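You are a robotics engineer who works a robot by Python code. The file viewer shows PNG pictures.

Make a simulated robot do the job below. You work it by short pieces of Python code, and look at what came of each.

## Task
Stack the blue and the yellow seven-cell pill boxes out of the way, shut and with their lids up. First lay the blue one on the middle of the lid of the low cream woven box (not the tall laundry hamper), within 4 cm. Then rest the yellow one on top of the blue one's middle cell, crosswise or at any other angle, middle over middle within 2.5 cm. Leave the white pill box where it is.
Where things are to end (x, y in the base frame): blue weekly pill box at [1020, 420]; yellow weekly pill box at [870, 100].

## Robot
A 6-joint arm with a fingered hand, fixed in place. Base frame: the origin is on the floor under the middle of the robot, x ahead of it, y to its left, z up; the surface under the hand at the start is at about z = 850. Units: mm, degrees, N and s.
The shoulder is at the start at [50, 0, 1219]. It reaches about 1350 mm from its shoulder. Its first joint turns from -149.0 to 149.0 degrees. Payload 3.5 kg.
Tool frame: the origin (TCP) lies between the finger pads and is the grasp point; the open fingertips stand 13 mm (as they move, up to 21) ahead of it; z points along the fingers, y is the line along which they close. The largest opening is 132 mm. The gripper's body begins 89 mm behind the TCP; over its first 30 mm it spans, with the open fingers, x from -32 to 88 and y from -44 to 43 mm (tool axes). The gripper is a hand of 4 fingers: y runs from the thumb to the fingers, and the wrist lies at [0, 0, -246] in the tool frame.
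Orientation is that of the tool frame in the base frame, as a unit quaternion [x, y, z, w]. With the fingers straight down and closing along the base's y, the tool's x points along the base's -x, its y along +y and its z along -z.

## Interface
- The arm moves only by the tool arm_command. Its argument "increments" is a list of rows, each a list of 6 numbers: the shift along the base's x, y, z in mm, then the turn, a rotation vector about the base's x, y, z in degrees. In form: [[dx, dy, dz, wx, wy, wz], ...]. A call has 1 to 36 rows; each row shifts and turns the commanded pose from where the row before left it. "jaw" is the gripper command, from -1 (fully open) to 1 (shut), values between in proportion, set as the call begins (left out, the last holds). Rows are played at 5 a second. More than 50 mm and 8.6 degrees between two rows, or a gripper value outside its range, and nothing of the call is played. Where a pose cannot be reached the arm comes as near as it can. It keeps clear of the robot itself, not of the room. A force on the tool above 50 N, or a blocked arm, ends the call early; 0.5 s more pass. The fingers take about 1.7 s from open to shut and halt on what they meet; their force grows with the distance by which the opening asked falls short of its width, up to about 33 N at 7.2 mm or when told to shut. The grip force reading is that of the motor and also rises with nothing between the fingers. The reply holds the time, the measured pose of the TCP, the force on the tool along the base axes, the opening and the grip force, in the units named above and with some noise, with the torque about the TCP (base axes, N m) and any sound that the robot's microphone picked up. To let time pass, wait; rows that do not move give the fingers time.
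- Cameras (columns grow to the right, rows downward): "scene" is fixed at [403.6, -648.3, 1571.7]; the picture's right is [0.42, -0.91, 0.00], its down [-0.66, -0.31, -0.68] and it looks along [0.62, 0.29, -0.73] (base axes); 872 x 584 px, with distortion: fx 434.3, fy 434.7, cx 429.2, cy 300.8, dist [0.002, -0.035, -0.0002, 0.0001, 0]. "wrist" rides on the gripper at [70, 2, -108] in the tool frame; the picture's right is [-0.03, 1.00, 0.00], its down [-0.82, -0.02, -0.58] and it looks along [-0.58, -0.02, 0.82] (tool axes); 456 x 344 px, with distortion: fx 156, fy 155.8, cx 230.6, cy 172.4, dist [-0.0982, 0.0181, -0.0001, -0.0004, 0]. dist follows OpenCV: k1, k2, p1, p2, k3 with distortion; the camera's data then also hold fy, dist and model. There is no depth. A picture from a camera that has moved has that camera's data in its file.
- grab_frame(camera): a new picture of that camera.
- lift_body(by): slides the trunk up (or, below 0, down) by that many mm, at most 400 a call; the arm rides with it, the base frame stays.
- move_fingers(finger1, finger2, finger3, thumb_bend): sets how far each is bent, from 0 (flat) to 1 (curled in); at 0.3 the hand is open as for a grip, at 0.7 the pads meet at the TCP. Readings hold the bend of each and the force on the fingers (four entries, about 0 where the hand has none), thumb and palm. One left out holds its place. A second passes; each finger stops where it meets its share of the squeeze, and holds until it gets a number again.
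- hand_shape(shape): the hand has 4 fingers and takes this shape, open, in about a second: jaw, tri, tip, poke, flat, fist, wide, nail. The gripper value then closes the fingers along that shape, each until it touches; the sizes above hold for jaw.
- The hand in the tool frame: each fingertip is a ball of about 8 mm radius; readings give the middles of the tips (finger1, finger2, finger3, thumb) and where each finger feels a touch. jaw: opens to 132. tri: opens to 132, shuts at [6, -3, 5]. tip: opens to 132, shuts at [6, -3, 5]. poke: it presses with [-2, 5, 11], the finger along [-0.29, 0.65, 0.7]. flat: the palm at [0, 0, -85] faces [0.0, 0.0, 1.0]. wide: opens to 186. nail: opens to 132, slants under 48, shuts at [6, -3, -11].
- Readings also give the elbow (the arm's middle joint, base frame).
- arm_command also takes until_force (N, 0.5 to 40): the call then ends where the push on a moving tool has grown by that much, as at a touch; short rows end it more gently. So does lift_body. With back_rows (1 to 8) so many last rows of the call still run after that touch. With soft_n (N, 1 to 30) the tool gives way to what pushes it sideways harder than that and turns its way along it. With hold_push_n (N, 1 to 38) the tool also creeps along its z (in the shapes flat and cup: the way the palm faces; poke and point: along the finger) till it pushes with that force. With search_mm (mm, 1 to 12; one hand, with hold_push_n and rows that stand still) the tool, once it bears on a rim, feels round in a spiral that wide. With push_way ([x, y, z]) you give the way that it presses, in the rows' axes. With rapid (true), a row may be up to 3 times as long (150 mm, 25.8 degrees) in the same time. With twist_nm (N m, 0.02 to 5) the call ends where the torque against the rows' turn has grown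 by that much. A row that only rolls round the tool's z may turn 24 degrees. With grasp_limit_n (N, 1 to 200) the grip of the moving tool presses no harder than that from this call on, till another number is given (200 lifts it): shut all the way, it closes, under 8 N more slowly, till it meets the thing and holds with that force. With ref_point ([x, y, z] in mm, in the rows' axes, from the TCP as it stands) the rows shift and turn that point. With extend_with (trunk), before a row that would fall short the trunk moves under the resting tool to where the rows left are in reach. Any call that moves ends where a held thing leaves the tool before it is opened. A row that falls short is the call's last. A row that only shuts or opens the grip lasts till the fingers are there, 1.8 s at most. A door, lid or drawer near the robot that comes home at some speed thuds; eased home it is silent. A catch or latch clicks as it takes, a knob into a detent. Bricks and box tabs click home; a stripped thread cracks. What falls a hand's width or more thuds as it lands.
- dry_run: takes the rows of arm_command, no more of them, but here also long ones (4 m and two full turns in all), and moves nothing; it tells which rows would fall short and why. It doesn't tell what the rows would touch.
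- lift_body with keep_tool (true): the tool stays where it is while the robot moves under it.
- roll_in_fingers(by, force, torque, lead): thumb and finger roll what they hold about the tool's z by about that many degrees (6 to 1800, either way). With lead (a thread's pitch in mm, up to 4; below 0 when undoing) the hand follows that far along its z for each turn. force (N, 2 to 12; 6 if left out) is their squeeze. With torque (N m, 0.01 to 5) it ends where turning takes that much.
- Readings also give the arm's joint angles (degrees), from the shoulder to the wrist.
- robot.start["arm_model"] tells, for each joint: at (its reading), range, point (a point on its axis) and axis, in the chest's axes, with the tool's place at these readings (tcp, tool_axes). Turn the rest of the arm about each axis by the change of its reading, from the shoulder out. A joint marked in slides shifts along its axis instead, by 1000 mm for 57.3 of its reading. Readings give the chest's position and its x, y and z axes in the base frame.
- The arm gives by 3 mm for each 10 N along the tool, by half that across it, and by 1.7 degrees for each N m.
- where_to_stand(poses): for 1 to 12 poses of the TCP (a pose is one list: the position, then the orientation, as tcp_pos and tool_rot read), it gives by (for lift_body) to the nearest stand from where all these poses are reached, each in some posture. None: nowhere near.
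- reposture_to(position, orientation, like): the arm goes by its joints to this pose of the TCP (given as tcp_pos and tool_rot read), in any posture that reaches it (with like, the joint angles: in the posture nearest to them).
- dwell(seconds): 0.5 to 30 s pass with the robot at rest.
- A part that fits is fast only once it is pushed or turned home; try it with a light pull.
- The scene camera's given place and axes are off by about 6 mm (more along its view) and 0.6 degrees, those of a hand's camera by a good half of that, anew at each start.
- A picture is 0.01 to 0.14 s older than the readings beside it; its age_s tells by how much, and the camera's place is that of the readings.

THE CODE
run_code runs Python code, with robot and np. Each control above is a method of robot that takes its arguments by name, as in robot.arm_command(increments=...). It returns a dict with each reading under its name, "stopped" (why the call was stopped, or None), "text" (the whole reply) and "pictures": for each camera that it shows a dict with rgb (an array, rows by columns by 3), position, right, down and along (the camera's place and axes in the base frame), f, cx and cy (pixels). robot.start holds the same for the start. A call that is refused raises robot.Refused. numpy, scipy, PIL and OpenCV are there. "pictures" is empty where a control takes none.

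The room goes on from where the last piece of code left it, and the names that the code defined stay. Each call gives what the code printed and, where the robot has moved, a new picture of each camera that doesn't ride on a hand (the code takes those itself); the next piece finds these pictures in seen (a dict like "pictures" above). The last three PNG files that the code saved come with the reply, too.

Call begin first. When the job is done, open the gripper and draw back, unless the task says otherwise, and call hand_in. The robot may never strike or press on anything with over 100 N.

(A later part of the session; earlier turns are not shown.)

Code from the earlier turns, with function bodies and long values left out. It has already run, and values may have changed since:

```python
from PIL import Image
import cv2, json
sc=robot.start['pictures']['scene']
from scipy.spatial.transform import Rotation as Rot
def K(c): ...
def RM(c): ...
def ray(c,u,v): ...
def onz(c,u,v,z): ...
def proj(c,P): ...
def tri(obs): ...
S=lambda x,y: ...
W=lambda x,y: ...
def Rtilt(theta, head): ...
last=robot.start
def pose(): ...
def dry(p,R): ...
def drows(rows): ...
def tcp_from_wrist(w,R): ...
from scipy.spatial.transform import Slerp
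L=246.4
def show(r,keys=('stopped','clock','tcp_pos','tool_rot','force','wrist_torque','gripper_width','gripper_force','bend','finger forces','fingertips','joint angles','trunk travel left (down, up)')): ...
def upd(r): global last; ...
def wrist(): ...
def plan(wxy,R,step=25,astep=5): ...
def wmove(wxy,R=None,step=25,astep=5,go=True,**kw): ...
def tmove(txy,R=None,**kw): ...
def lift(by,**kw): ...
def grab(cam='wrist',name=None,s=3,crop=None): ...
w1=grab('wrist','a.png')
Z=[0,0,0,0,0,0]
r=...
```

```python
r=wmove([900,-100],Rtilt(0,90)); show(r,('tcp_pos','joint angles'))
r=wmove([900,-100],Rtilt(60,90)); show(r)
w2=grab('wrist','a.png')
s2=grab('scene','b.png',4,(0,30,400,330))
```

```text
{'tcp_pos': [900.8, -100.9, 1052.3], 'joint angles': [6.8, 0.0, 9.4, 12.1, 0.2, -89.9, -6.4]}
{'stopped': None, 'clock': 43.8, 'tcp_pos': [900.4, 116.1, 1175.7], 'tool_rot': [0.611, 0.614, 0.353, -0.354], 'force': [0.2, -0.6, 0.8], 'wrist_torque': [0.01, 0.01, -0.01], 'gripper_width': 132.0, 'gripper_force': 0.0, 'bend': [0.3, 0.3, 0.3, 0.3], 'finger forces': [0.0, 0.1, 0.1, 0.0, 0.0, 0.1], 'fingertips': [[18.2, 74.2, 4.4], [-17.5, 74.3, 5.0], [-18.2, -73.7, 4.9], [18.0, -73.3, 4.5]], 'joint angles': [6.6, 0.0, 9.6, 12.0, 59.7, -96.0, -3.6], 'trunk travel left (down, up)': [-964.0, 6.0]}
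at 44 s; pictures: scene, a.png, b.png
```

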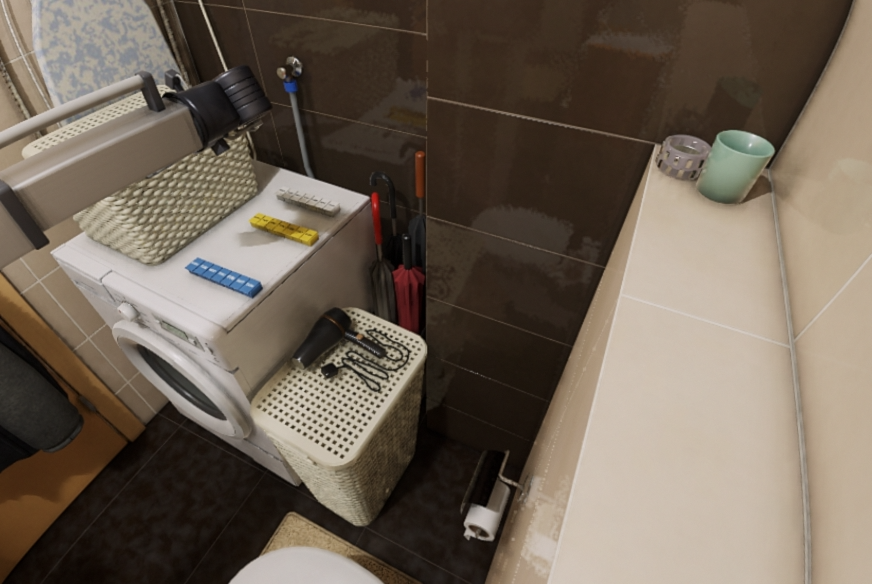

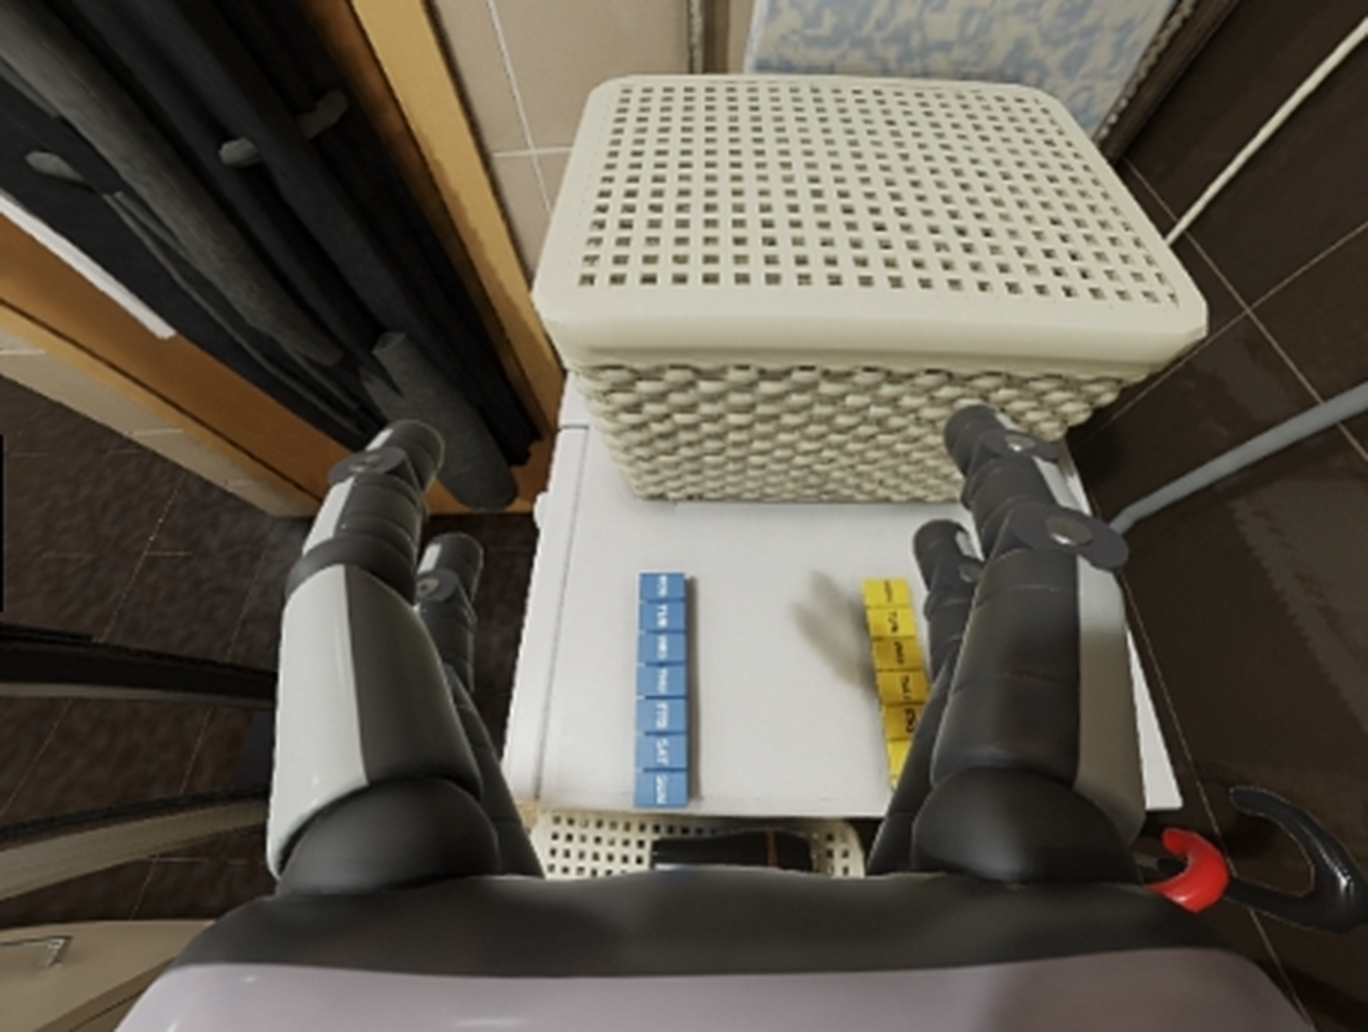

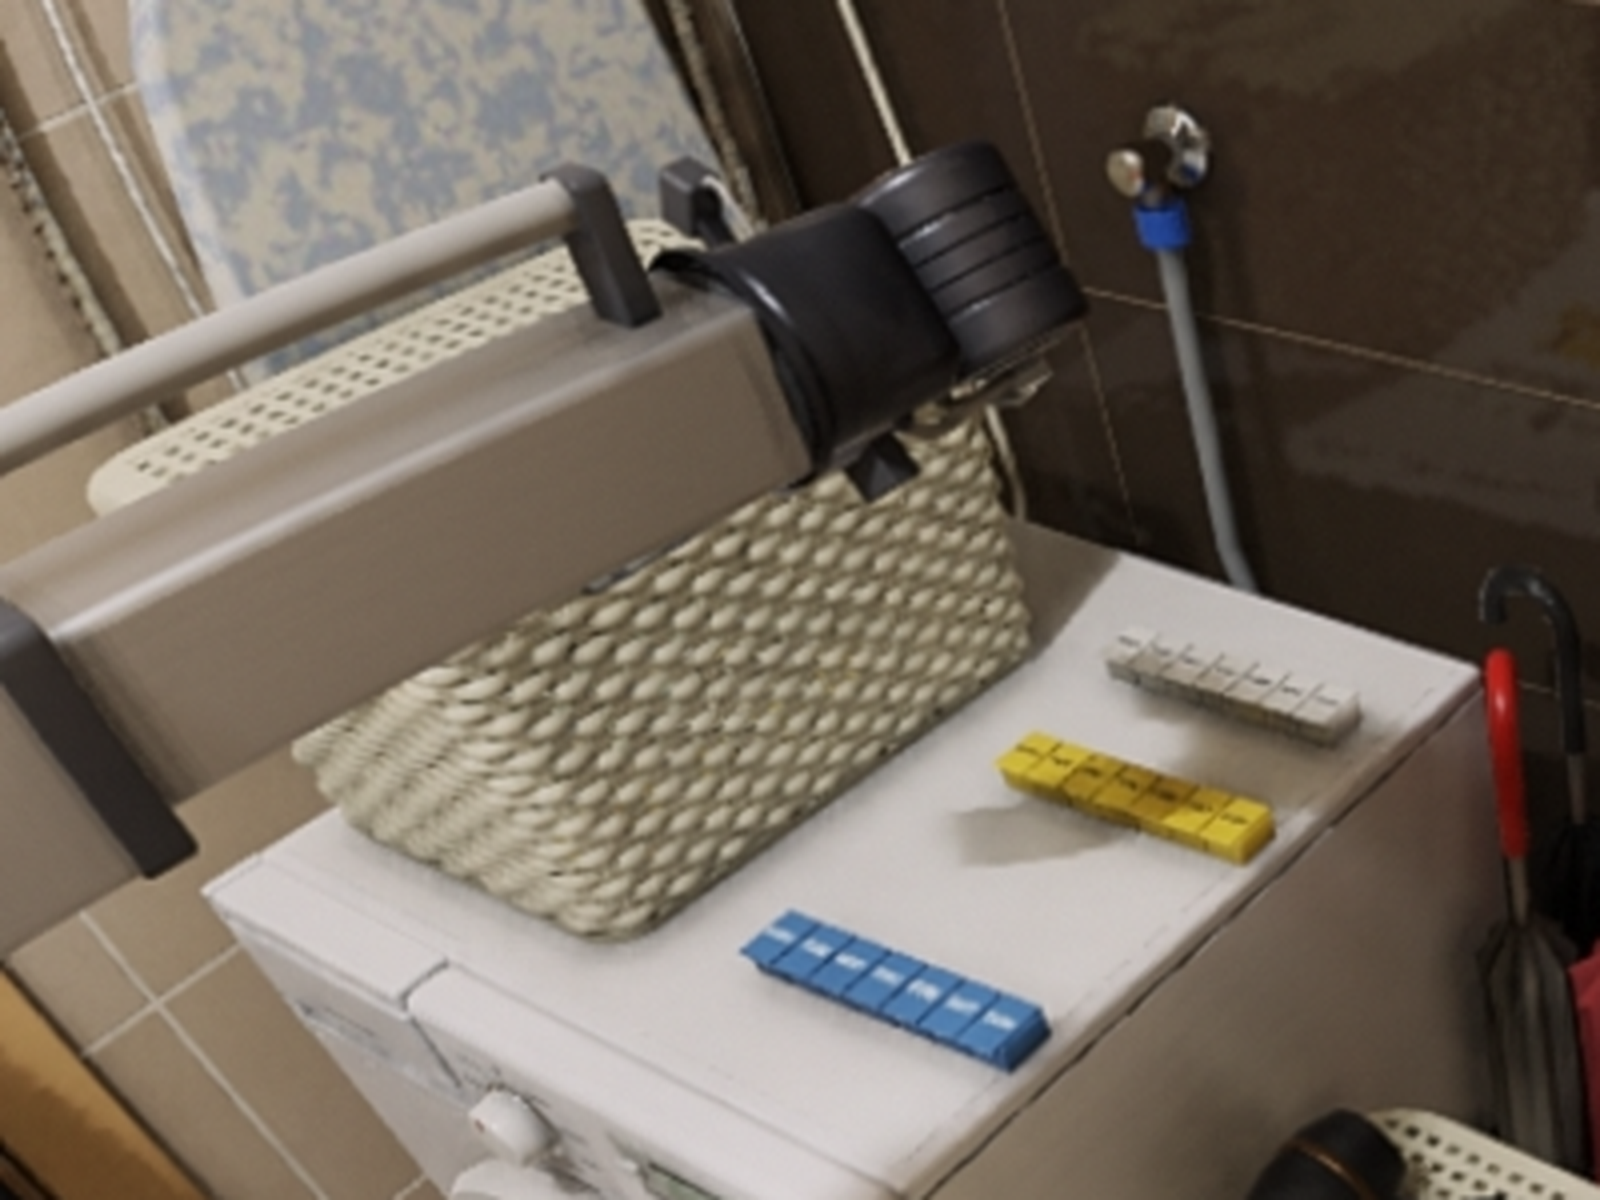

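```python
r=wmove([1020,-100],Rtilt(60,90)); show(r,('tcp_pos','joint angles'))
w3=grab('wrist','a.png')
r=wmove([1020,20],Rtilt(60,90)); show(r,('tcp_pos','joint angles'))
w4=grab('wrist','b.png')
def ortho(c,z,x0,x1,y0,y1,s=2):
    xs=np.arange(x0,x1,1/s); ys=np.arange(y1,y0,-1/s)
    X,Y=np.meshgrid(xs,ys); P=np.stack([X.ravel(),Y.ravel(),np.full(X.size,z)],1)
    Q=(P-c['position'])@RM(c).T; x=Q[:,0]/Q[:,2]; y=Q[:,1]/Q[:,2]; k1,k2,p1,p2,k3=c['dist']; r2=x*x+y*y
    g=1+k1*r2+k2*r2*r2
    u=c['f']*(x*g+2*p1*x*y+p2*(r2+2*x*x))+c['cx']; v=c['fy']*(y*g+p1*(r2+2*y*y)+2*p2*x*y)+c['cy']
    u[Q[:,2]<=0]=-9
    return cv2.remap(c['rgb'],u.reshape(X.shape).astype('f4'),v.reshape(X.shape).astype('f4'),cv2.INTER_CUBIC)
for z in range(1085,1130,3):
    g=[cv2.cvtColor(ortho(c,z,860,1180,300,500,1),cv2.COLOR_RGB2GRAY).astype(float) for c in (w2,w3,w4)]
    g=[a-cv2.GaussianBlur(a,(0,0),12) for a in g]
    print(z,np.round([np.corrcoef(g[0].ravel(),g[1].ravel())[0,1],np.corrcoef(g[1].ravel(),g[2].ravel())[0,1]],2).tolist())
```

```text
{'tcp_pos': [1018.2, 110.5, 1175.5], 'joint angles': [6.0, 0.0, 13.0, 15.3, 59.8, -95.2, -3.0]}
{'tcp_pos': [1021.0, 234.2, 1175.7], 'joint angles': [-1.3, 0.0, 12.9, 15.2, 60.0, -88.9, 0.6]}
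1085 [0.45, 0.52]
1088 [0.16, 0.43]
1091 [-0.11, 0.25]
1094 [-0.3, 0.02]
1097 [-0.29, -0.18]
1100 [-0.04, -0.26]
1103 [0.31, -0.18]
1106 [0.64, 0.03]
1109 [0.86, 0.29]
1112 [0.78, 0.5]
1115 [0.44, 0.53]
1118 [0.05, 0.36]
1121 [-0.28, 0.07]
1124 [-0.29, -0.19]
1127 [0.07, -0.24]
at 47 s; pictures: scene, a.png, b.png
```

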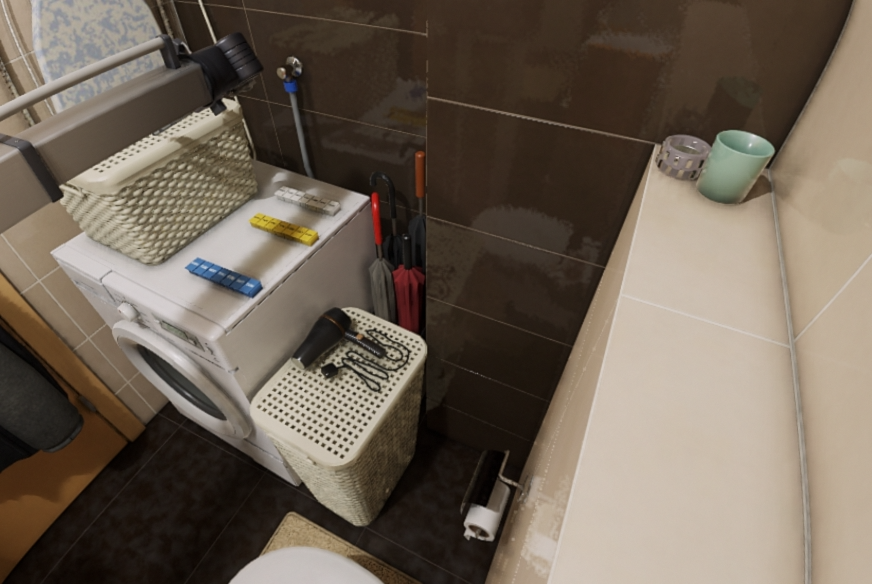

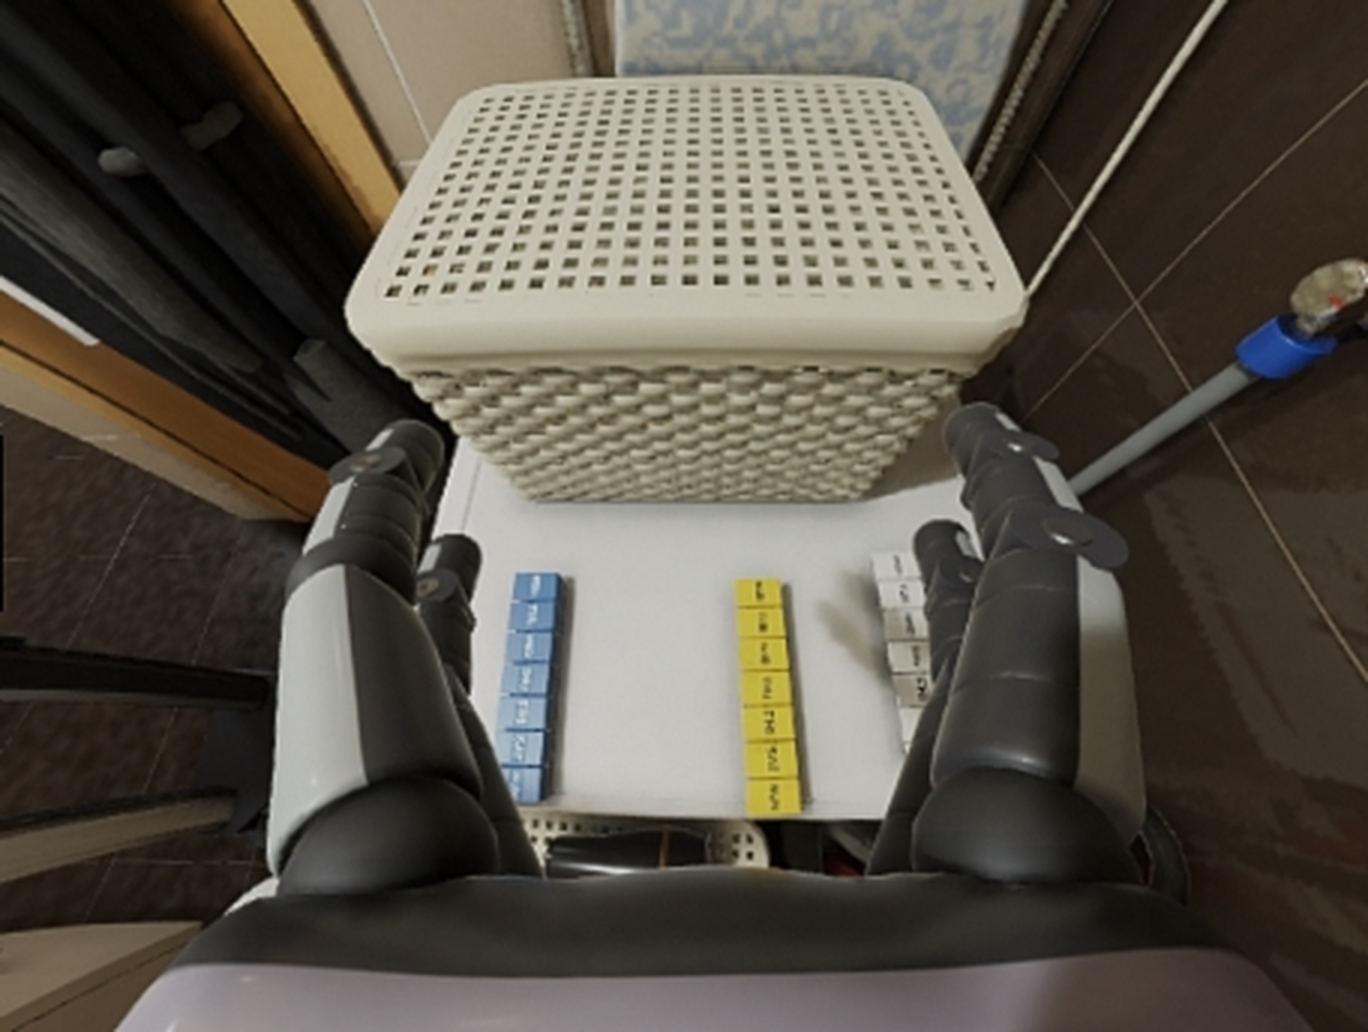

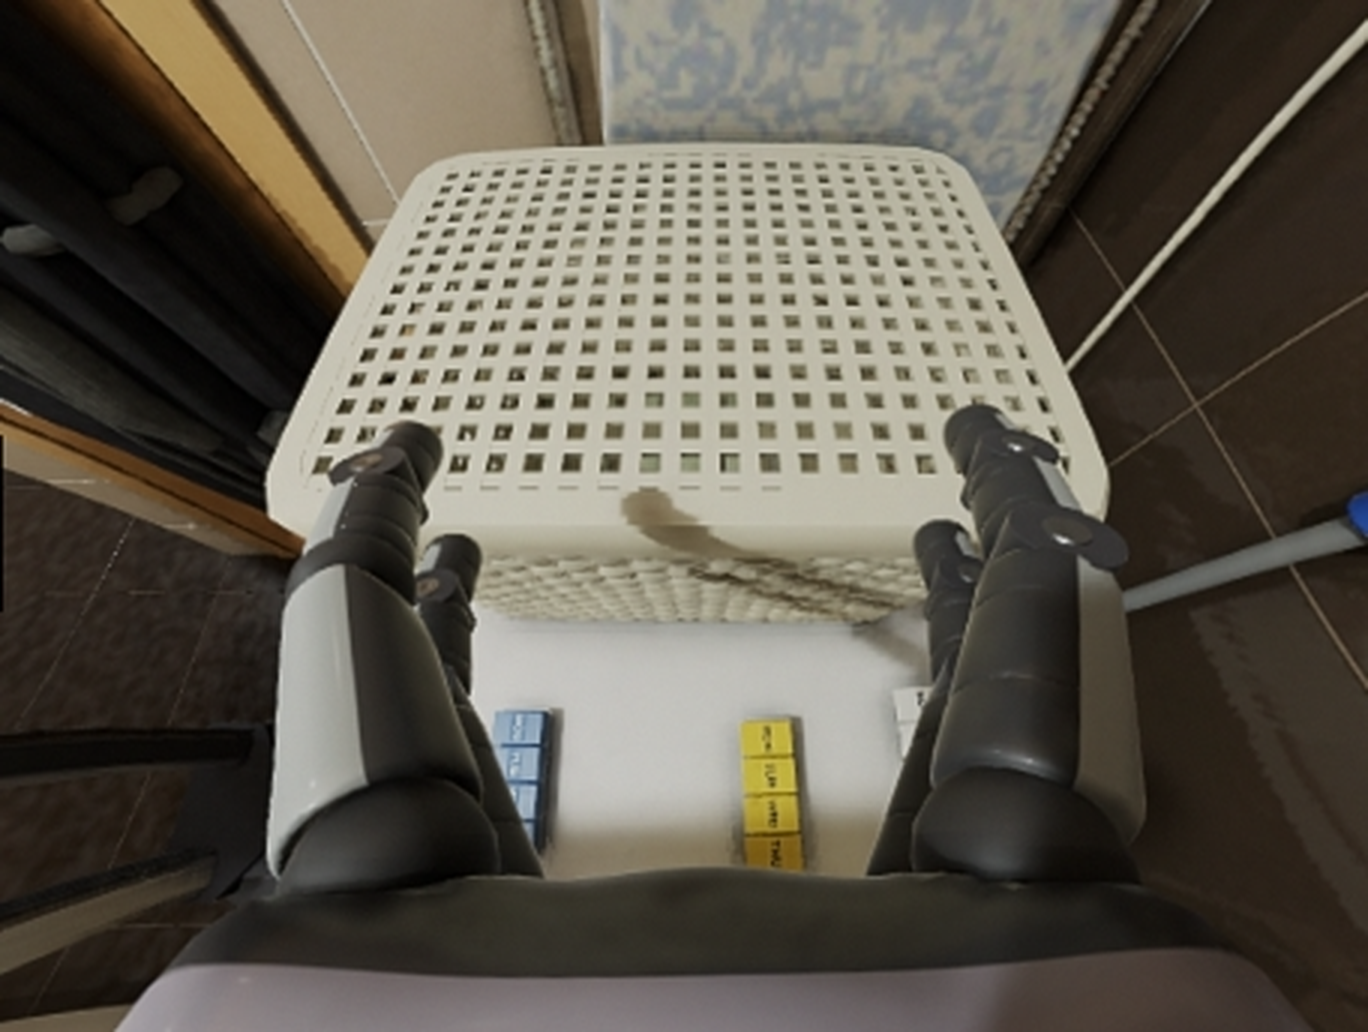

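```python
def grid(img,x0,x1,y0,y1,s,step=50):
    img=img.copy()
    for x in range(int(np.ceil(x0/step)*step),int(x1),step):
        u=int((x-x0)*s); cv2.line(img,(u,0),(u,12),(255,0,0),1); cv2.putText(img,str(x),(u-15,25),0,0.4,(255,0,0),1)
    for y in range(int(np.ceil(y0/step)*step),int(y1),step):
        v=int((y1-y)*s); cv2.line(img,(0,v),(12,v),(255,0,0),1); cv2.putText(img,str(y),(14,v+4),0,0.4,(255,0,0),1)
    return img
def mark(img,x,y,x0,y1,s,col=(255,0,0)):
    cv2.drawMarker(img,(int((x-x0)*s),int((y1-y)*s)),col,0,16,1); return img
o=grid(ortho(w4,1110,760,1280,220,620,2),760,1280,220,620,2); mark(o,1020,420,760,620,2)
Image.fromarray(o).save('a.png')
def Wp(c,x,y,s=3): return (c,(x+.5)/s-.5,(y+.5)/s-.5)
print('red handle',tri([Wp(w1,535,700),Wp(w2,1215,870),(sc,375,194)]))
print('black handle',tri([Wp(w1,565,757),Wp(w2,1300,820),(sc,381,174)]))
r=wmove([866,-113],Rtilt(60,90)); show(r,('tcp_pos','joint angles'))
r=lift(-220); show(r,('tcp_pos','force'))
w5=grab('wrist','b.png')
```

```text
red handle (array([1293. ,  -63.9,  887.4]), [array([ 0.8, -1.2]), array([0.6, 1.5]), array([-0. , -1.2])])
black handle (array([1366.5,  -38.7,  903.8]), [array([ 2.5, -2.8]), array([8. , 6.8]), array([-1.4, -1.1])])
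{'tcp_pos': [864.0, 100.7, 1175.6], 'joint angles': [7.8, 0.0, 8.7, 10.9, 59.8, -96.9, -4.2]}
{'tcp_pos': [865.3, 101.9, 956.4], 'force': [0.1, 0.2, -0.6]}
at 52 s; pictures: scene, a.png, b.png
```

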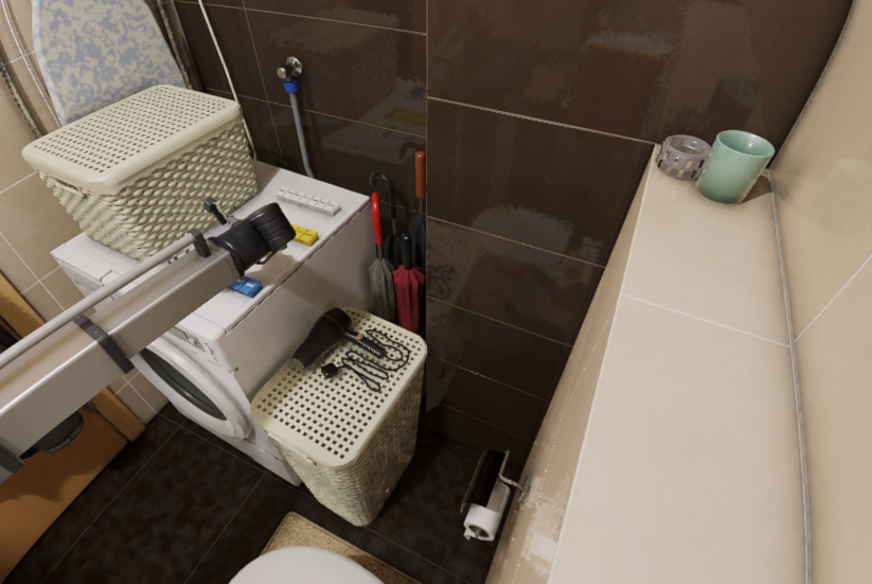

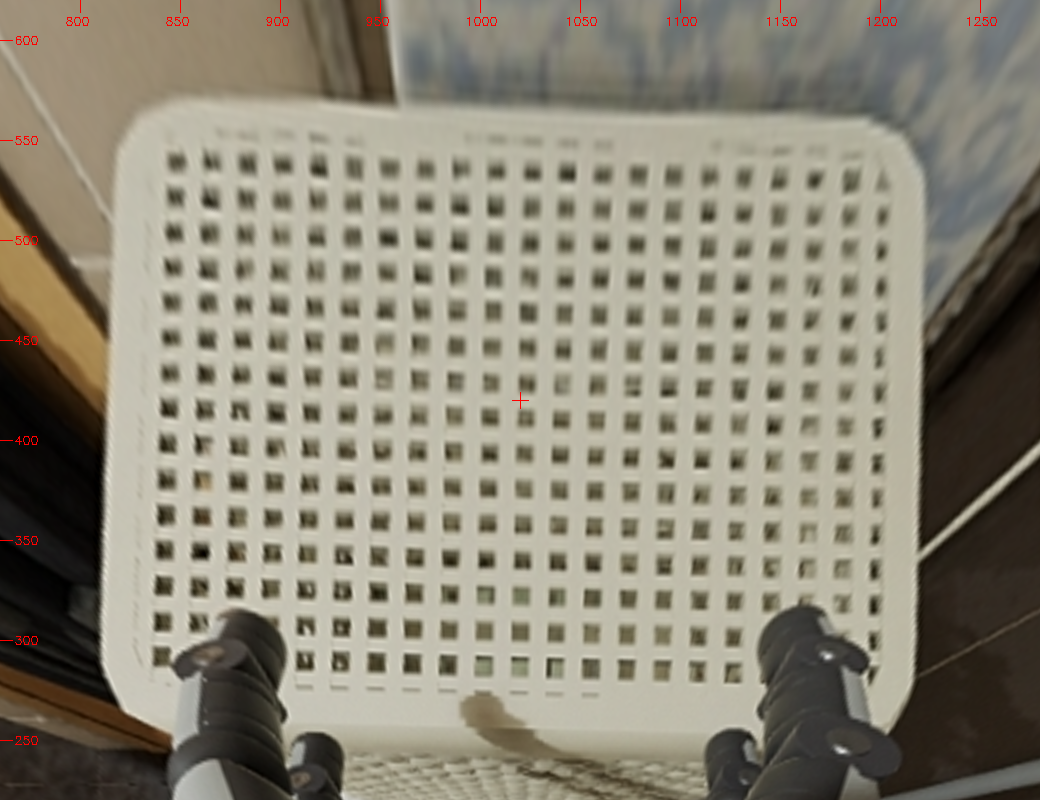

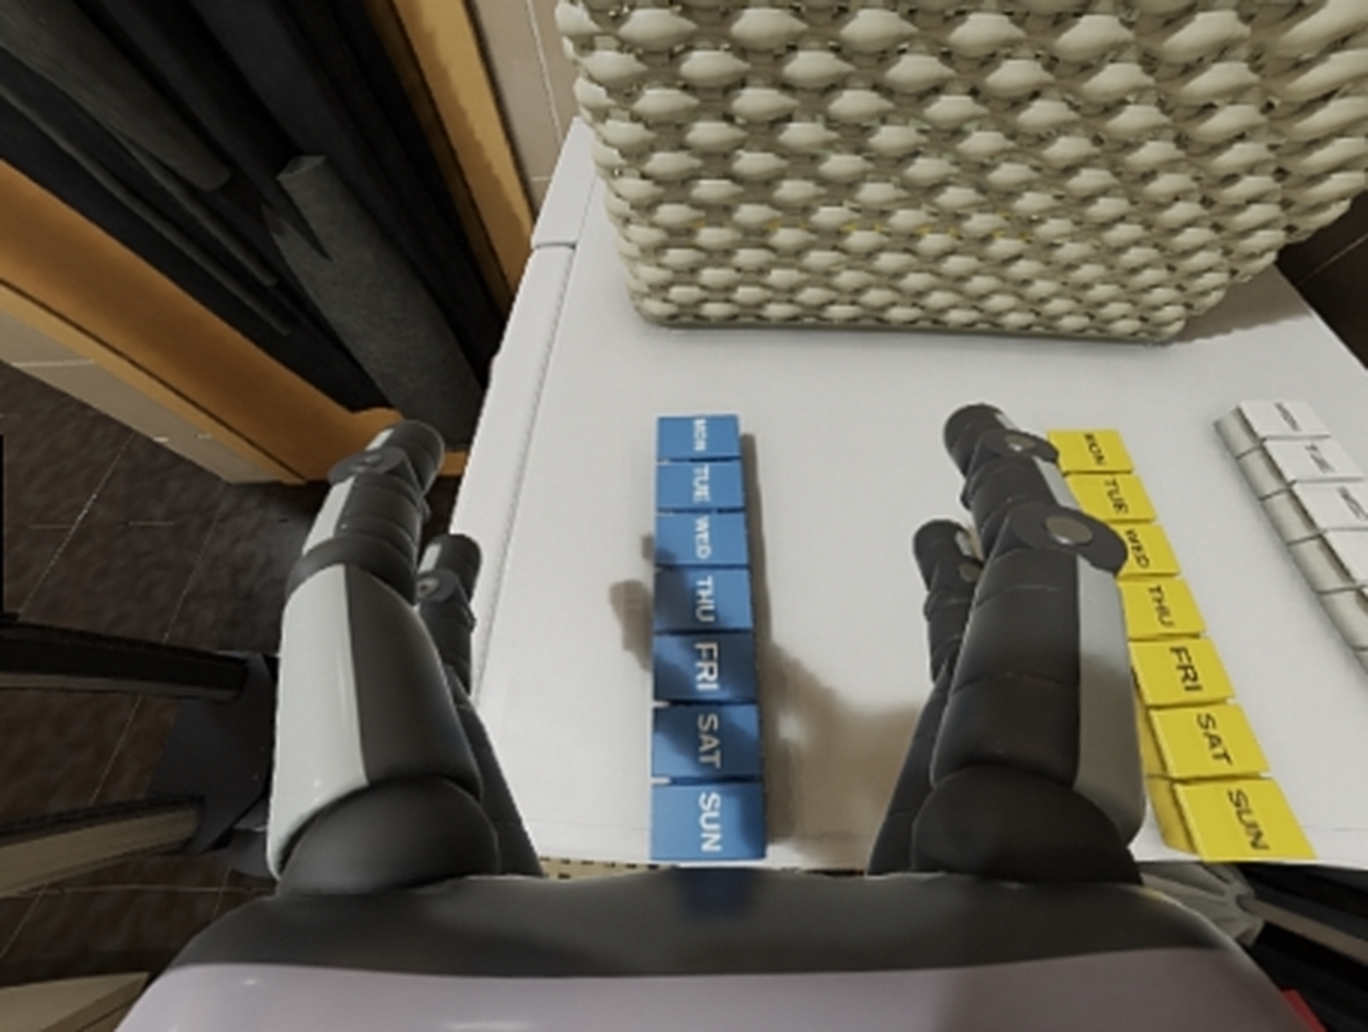

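```python
r=wmove([790,-150],Rtilt(60,90)); show(r,('tcp_pos','joint angles'))
r=lift(-25)
w6=grab('wrist','a.png',4)
r=wmove([930,-150],Rtilt(60,90)); show(r,('tcp_pos','joint angles'))
w7=grab('wrist','b.png',4)
os_=[grid(ortho(c,874,820,920,-20,220,4),820,920,-20,220,4,10) for c in (w5,w6,w7,w1)]
Image.fromarray(np.hstack(os_)).save('c.png')
```

```text
{'tcp_pos': [790.8, 63.1, 954.8], 'joint angles': [11.5, 0.0, 6.8, 9.0, 59.4, -99.9, -6.0]}
{'tcp_pos': [930.0, 63.9, 932.3], 'joint angles': [9.7, 0.0, 10.8, 12.8, 60.0, -98.3, -4.6]}
at 56 s; pictures: scene, a.png, b.png, c.png
```

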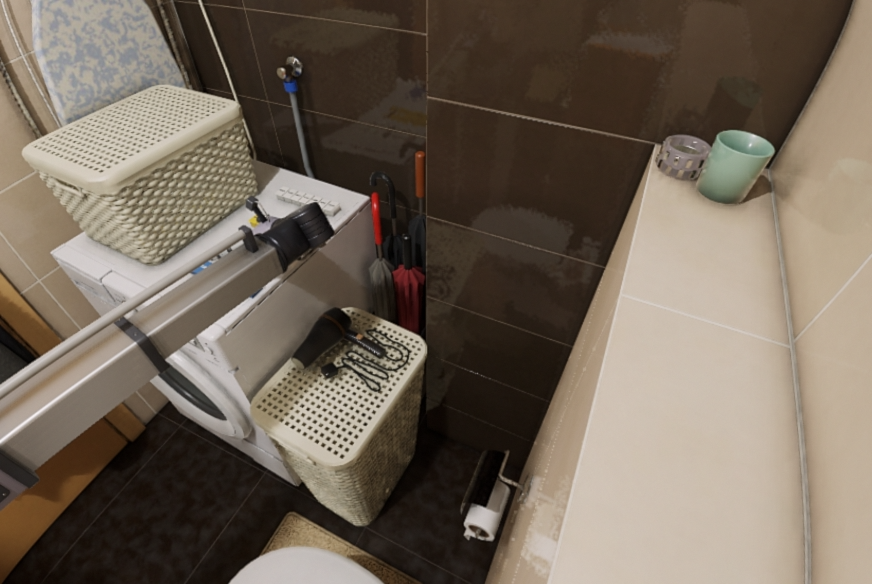

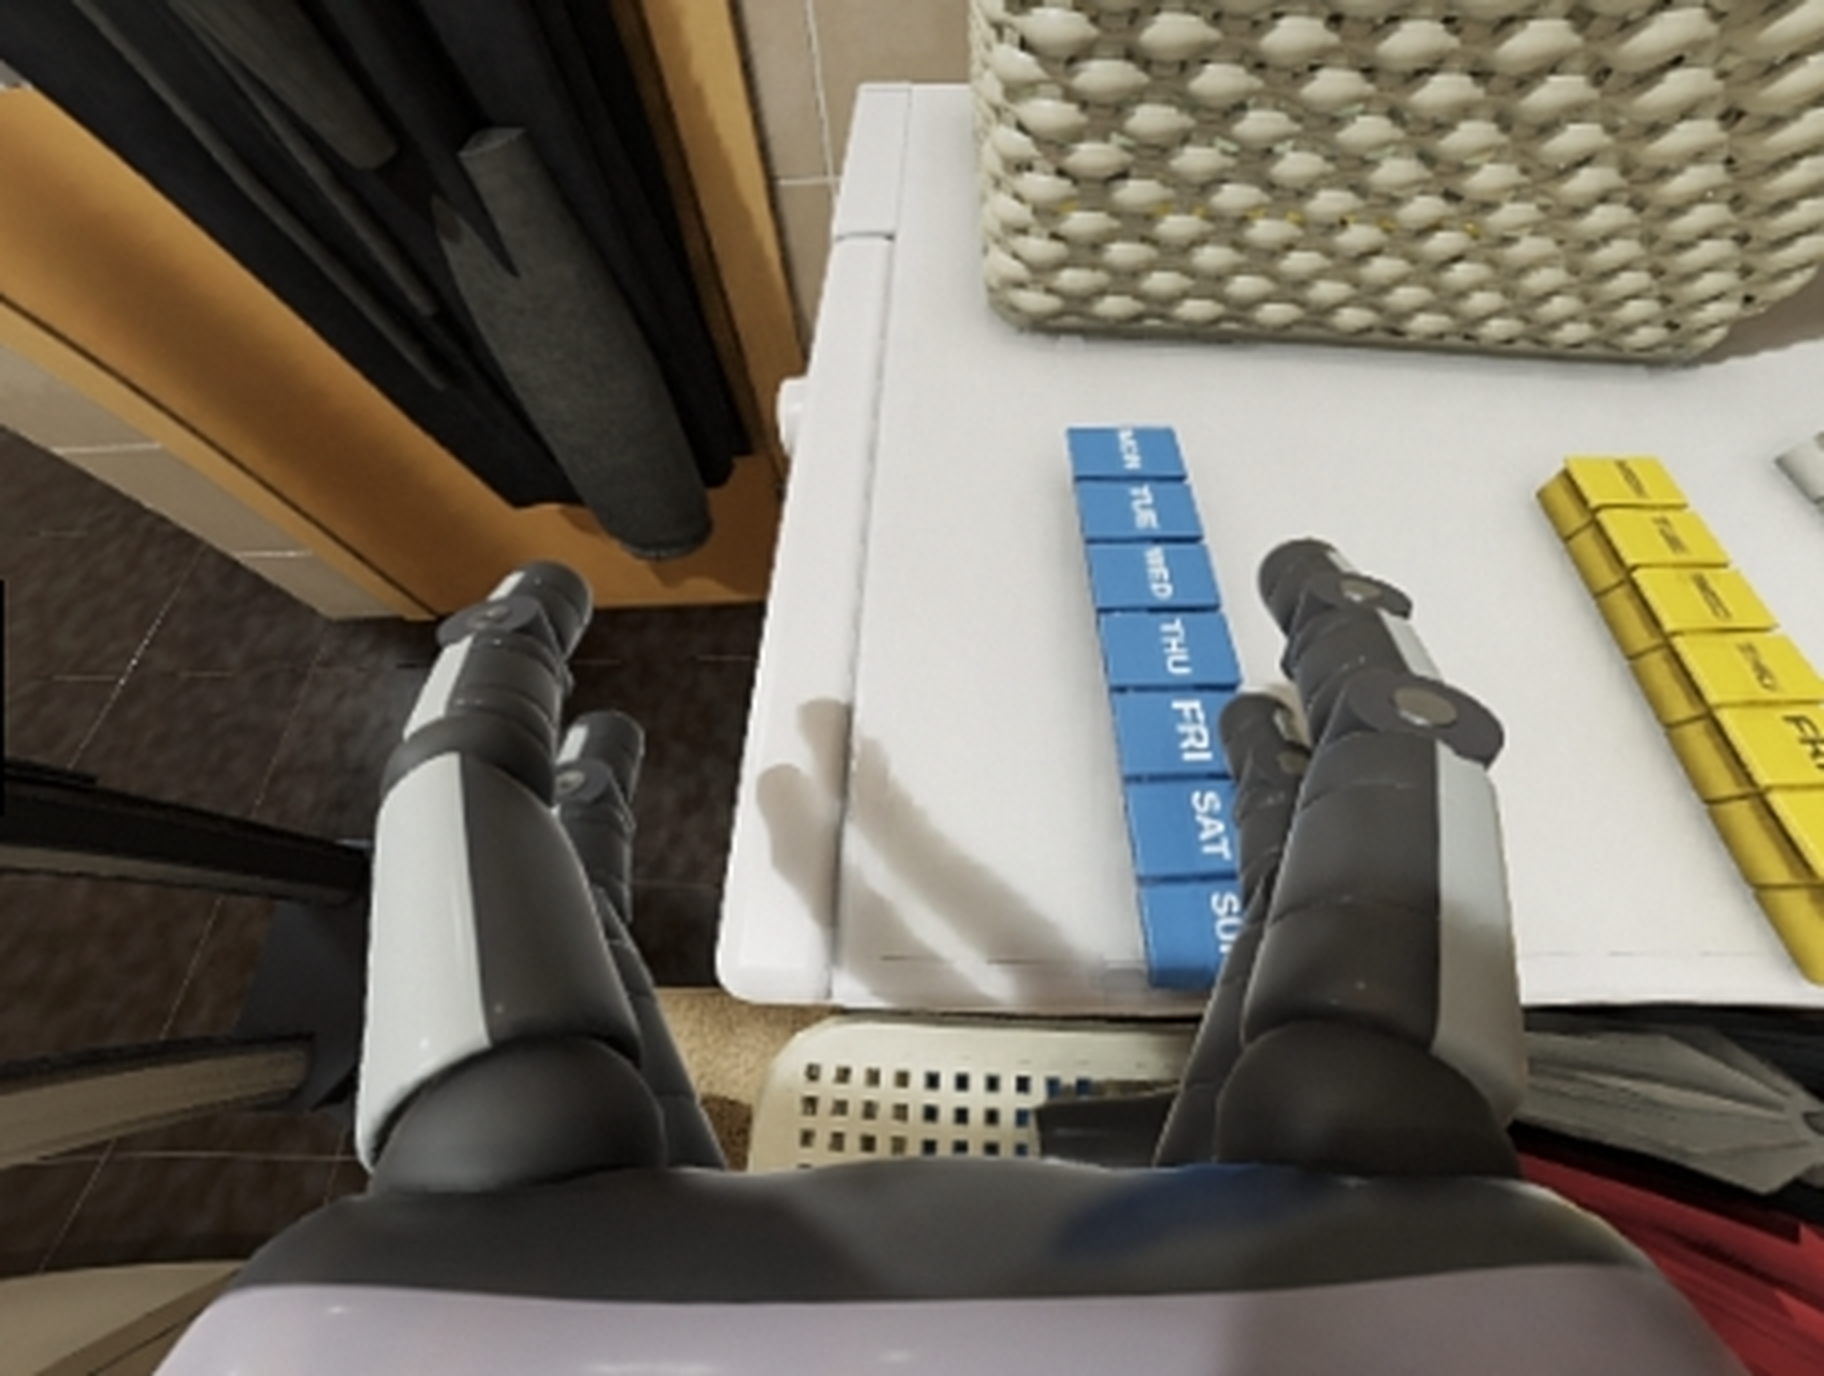

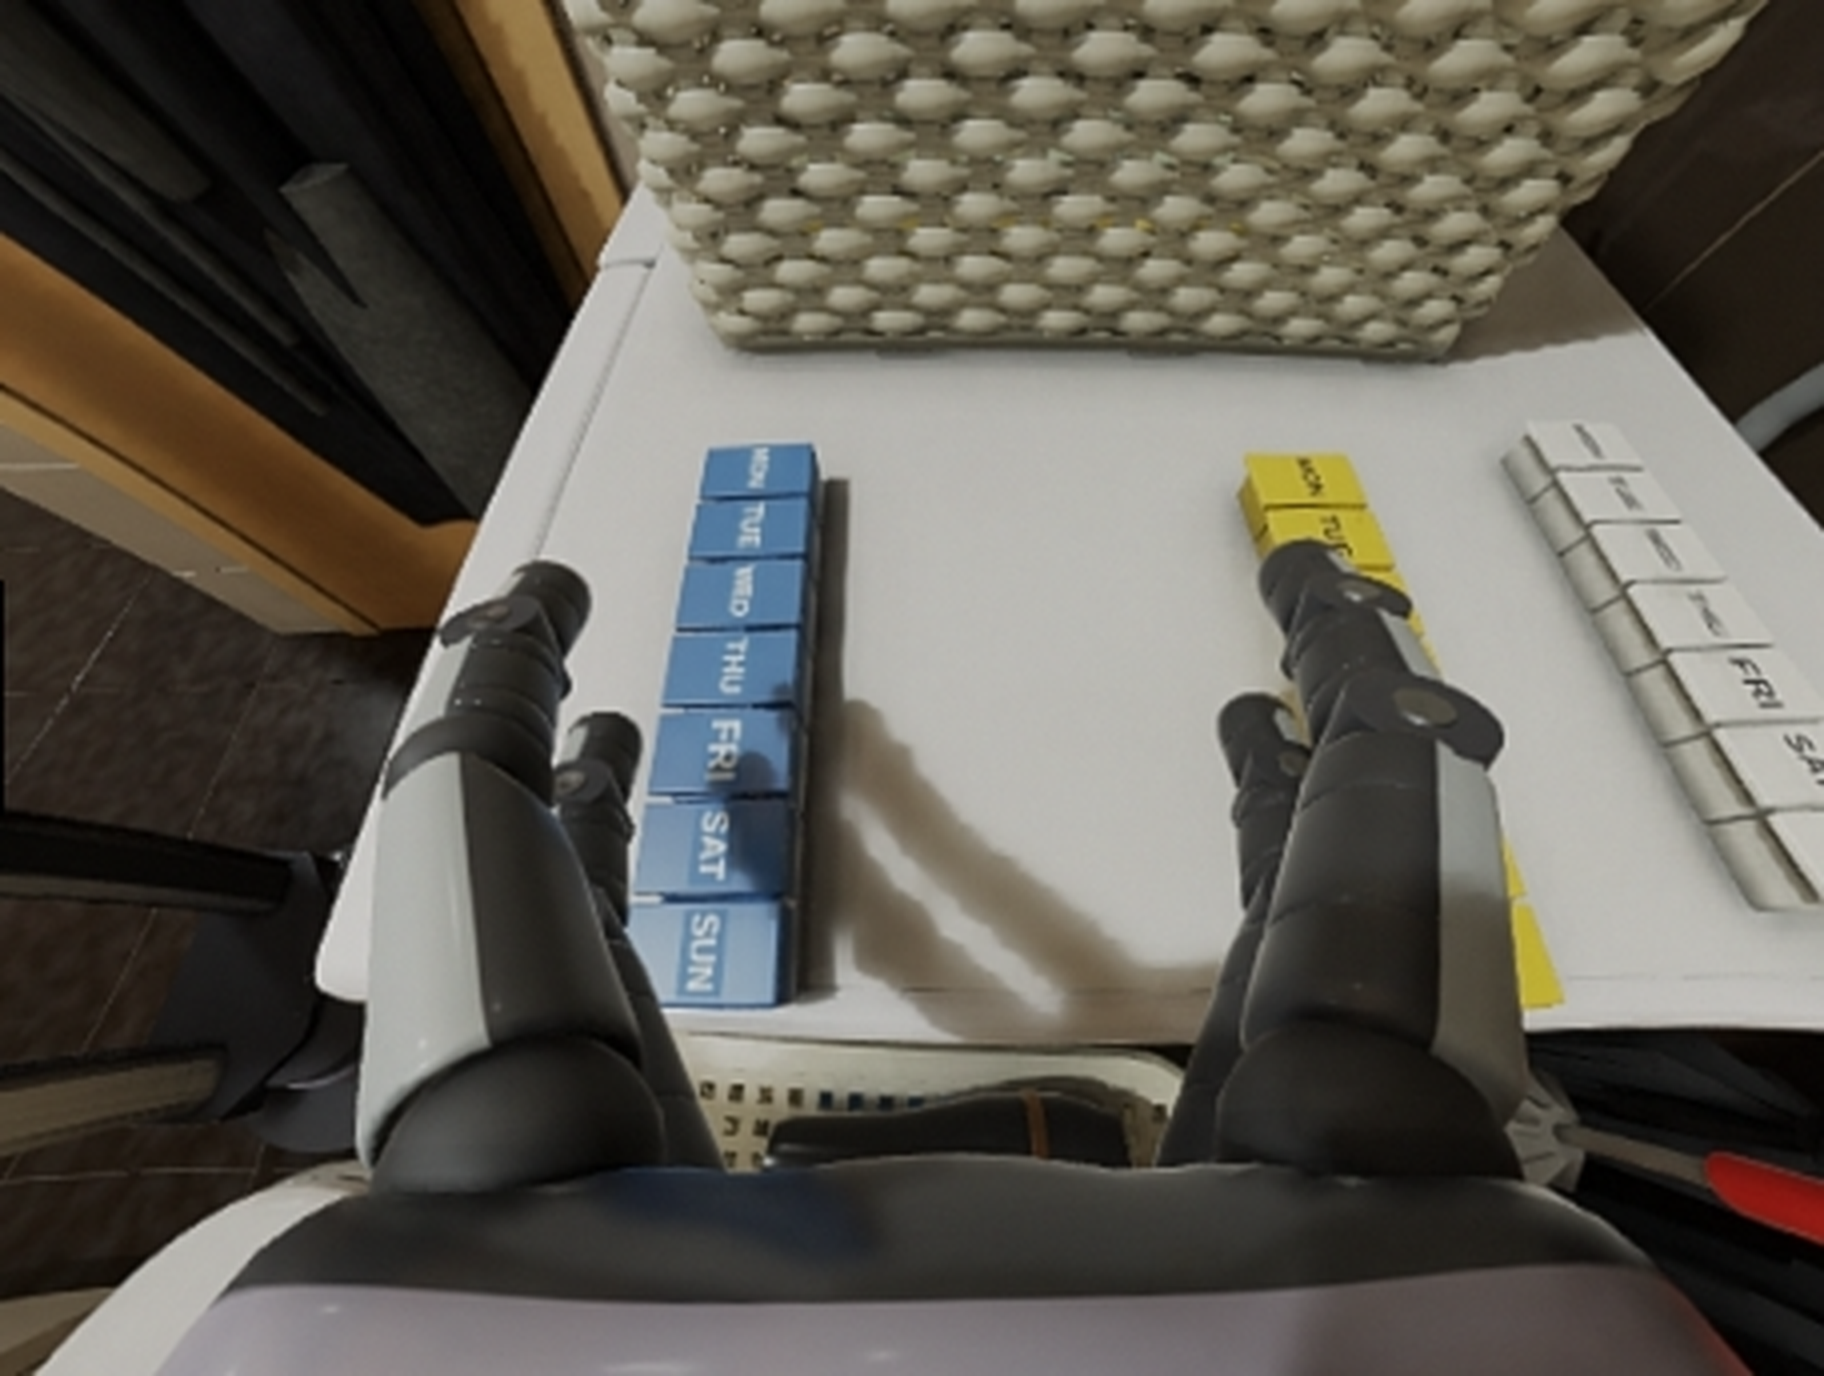

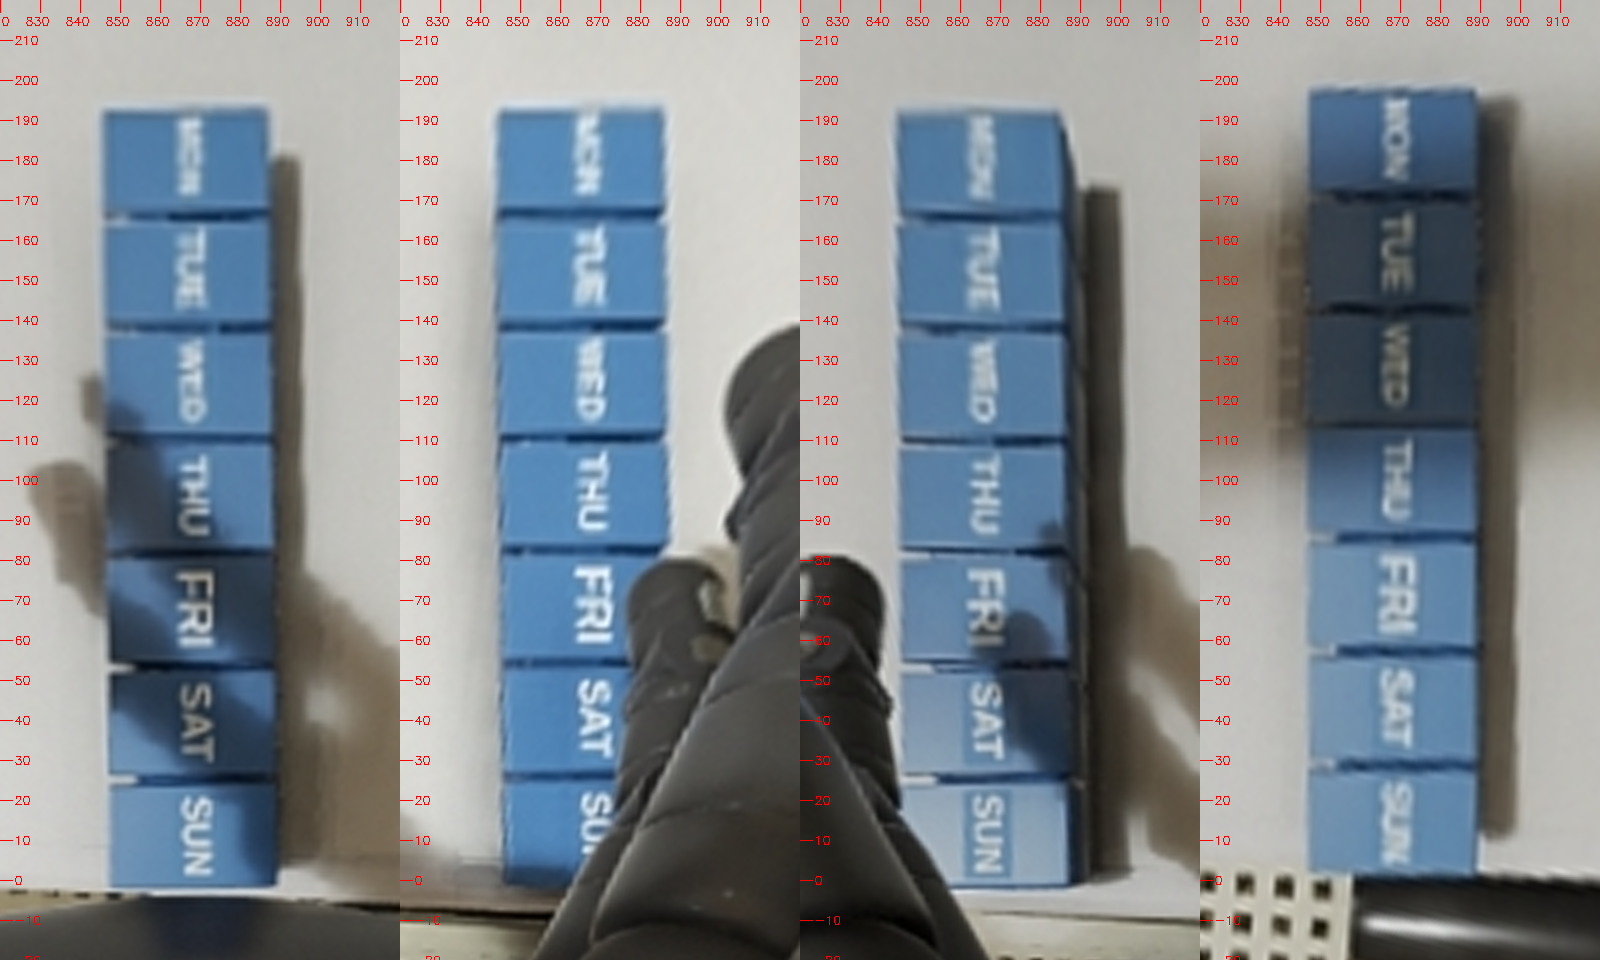

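```python
def tips():
    p,R=pose(); return p+R.apply(np.array(last['fingertips']))
def overlay(c,name,pts=None,s=4,crop=None):
    im=cv2.resize(c['rgb'],None,fx=s,fy=s,interpolation=cv2.INTER_CUBIC)
    for P in (tips() if pts is None else pts):
        u,v=proj(c,P)[0]; d=np.linalg.norm(P-c['position'])
        cv2.circle(im,(int((u+.5)*s),int((v+.5)*s)),int(8/d*c['f']*s),(255,0,0),1)
    if crop: im=im[crop[1]*s:crop[3]*s,crop[0]*s:crop[2]*s]
    Image.fromarray(im).save(name)
def lowmove(xy,R,**kw):
    return tmove(np.array(xy)-R.apply([-18,0,5])[:2],R,**kw)
RB=Rtilt(60,90)
r=lowmove([870,98],RB,jaw=-0.3); 
r=lift(-40); show(r); print(tips())
w8=grab('wrist'); overlay(w8,'a.png',crop=(100,80,360,320),s=5)
```

```text
{'stopped': None, 'clock': 58.1, 'tcp_pos': [866.9, 102.2, 891.5], 'tool_rot': [0.614, 0.611, 0.354, -0.353], 'force': [0.5, 0.2, -0.2], 'wrist_torque': [-0.02, 0.02, 0.02], 'gripper_width': 85.8, 'gripper_force': 0.0, 'bend': [0.44, 0.44, 0.44, 0.44], 'finger forces': [0.0, 0.1, 0.0, 0.1, 0.0, 0.0], 'fingertips': [[17.7, 51.1, 5.2], [-18.2, 50.9, 6.2], [-17.3, -50.9, 6.1], [17.9, -50.5, 5.5]], 'joint angles': [7.8, 0.0, 8.9, 10.9, 59.8, -96.5, -3.7], 'trunk travel left (down, up)': [-679.0, 291.0]}
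[[918.1 115.3 904.2]
 [917.8  98.2 872.6]
 [816.   99.1 873.5]
 [816.5 116.1 904.3]]
at 58 s; pictures: scene, a.png
```

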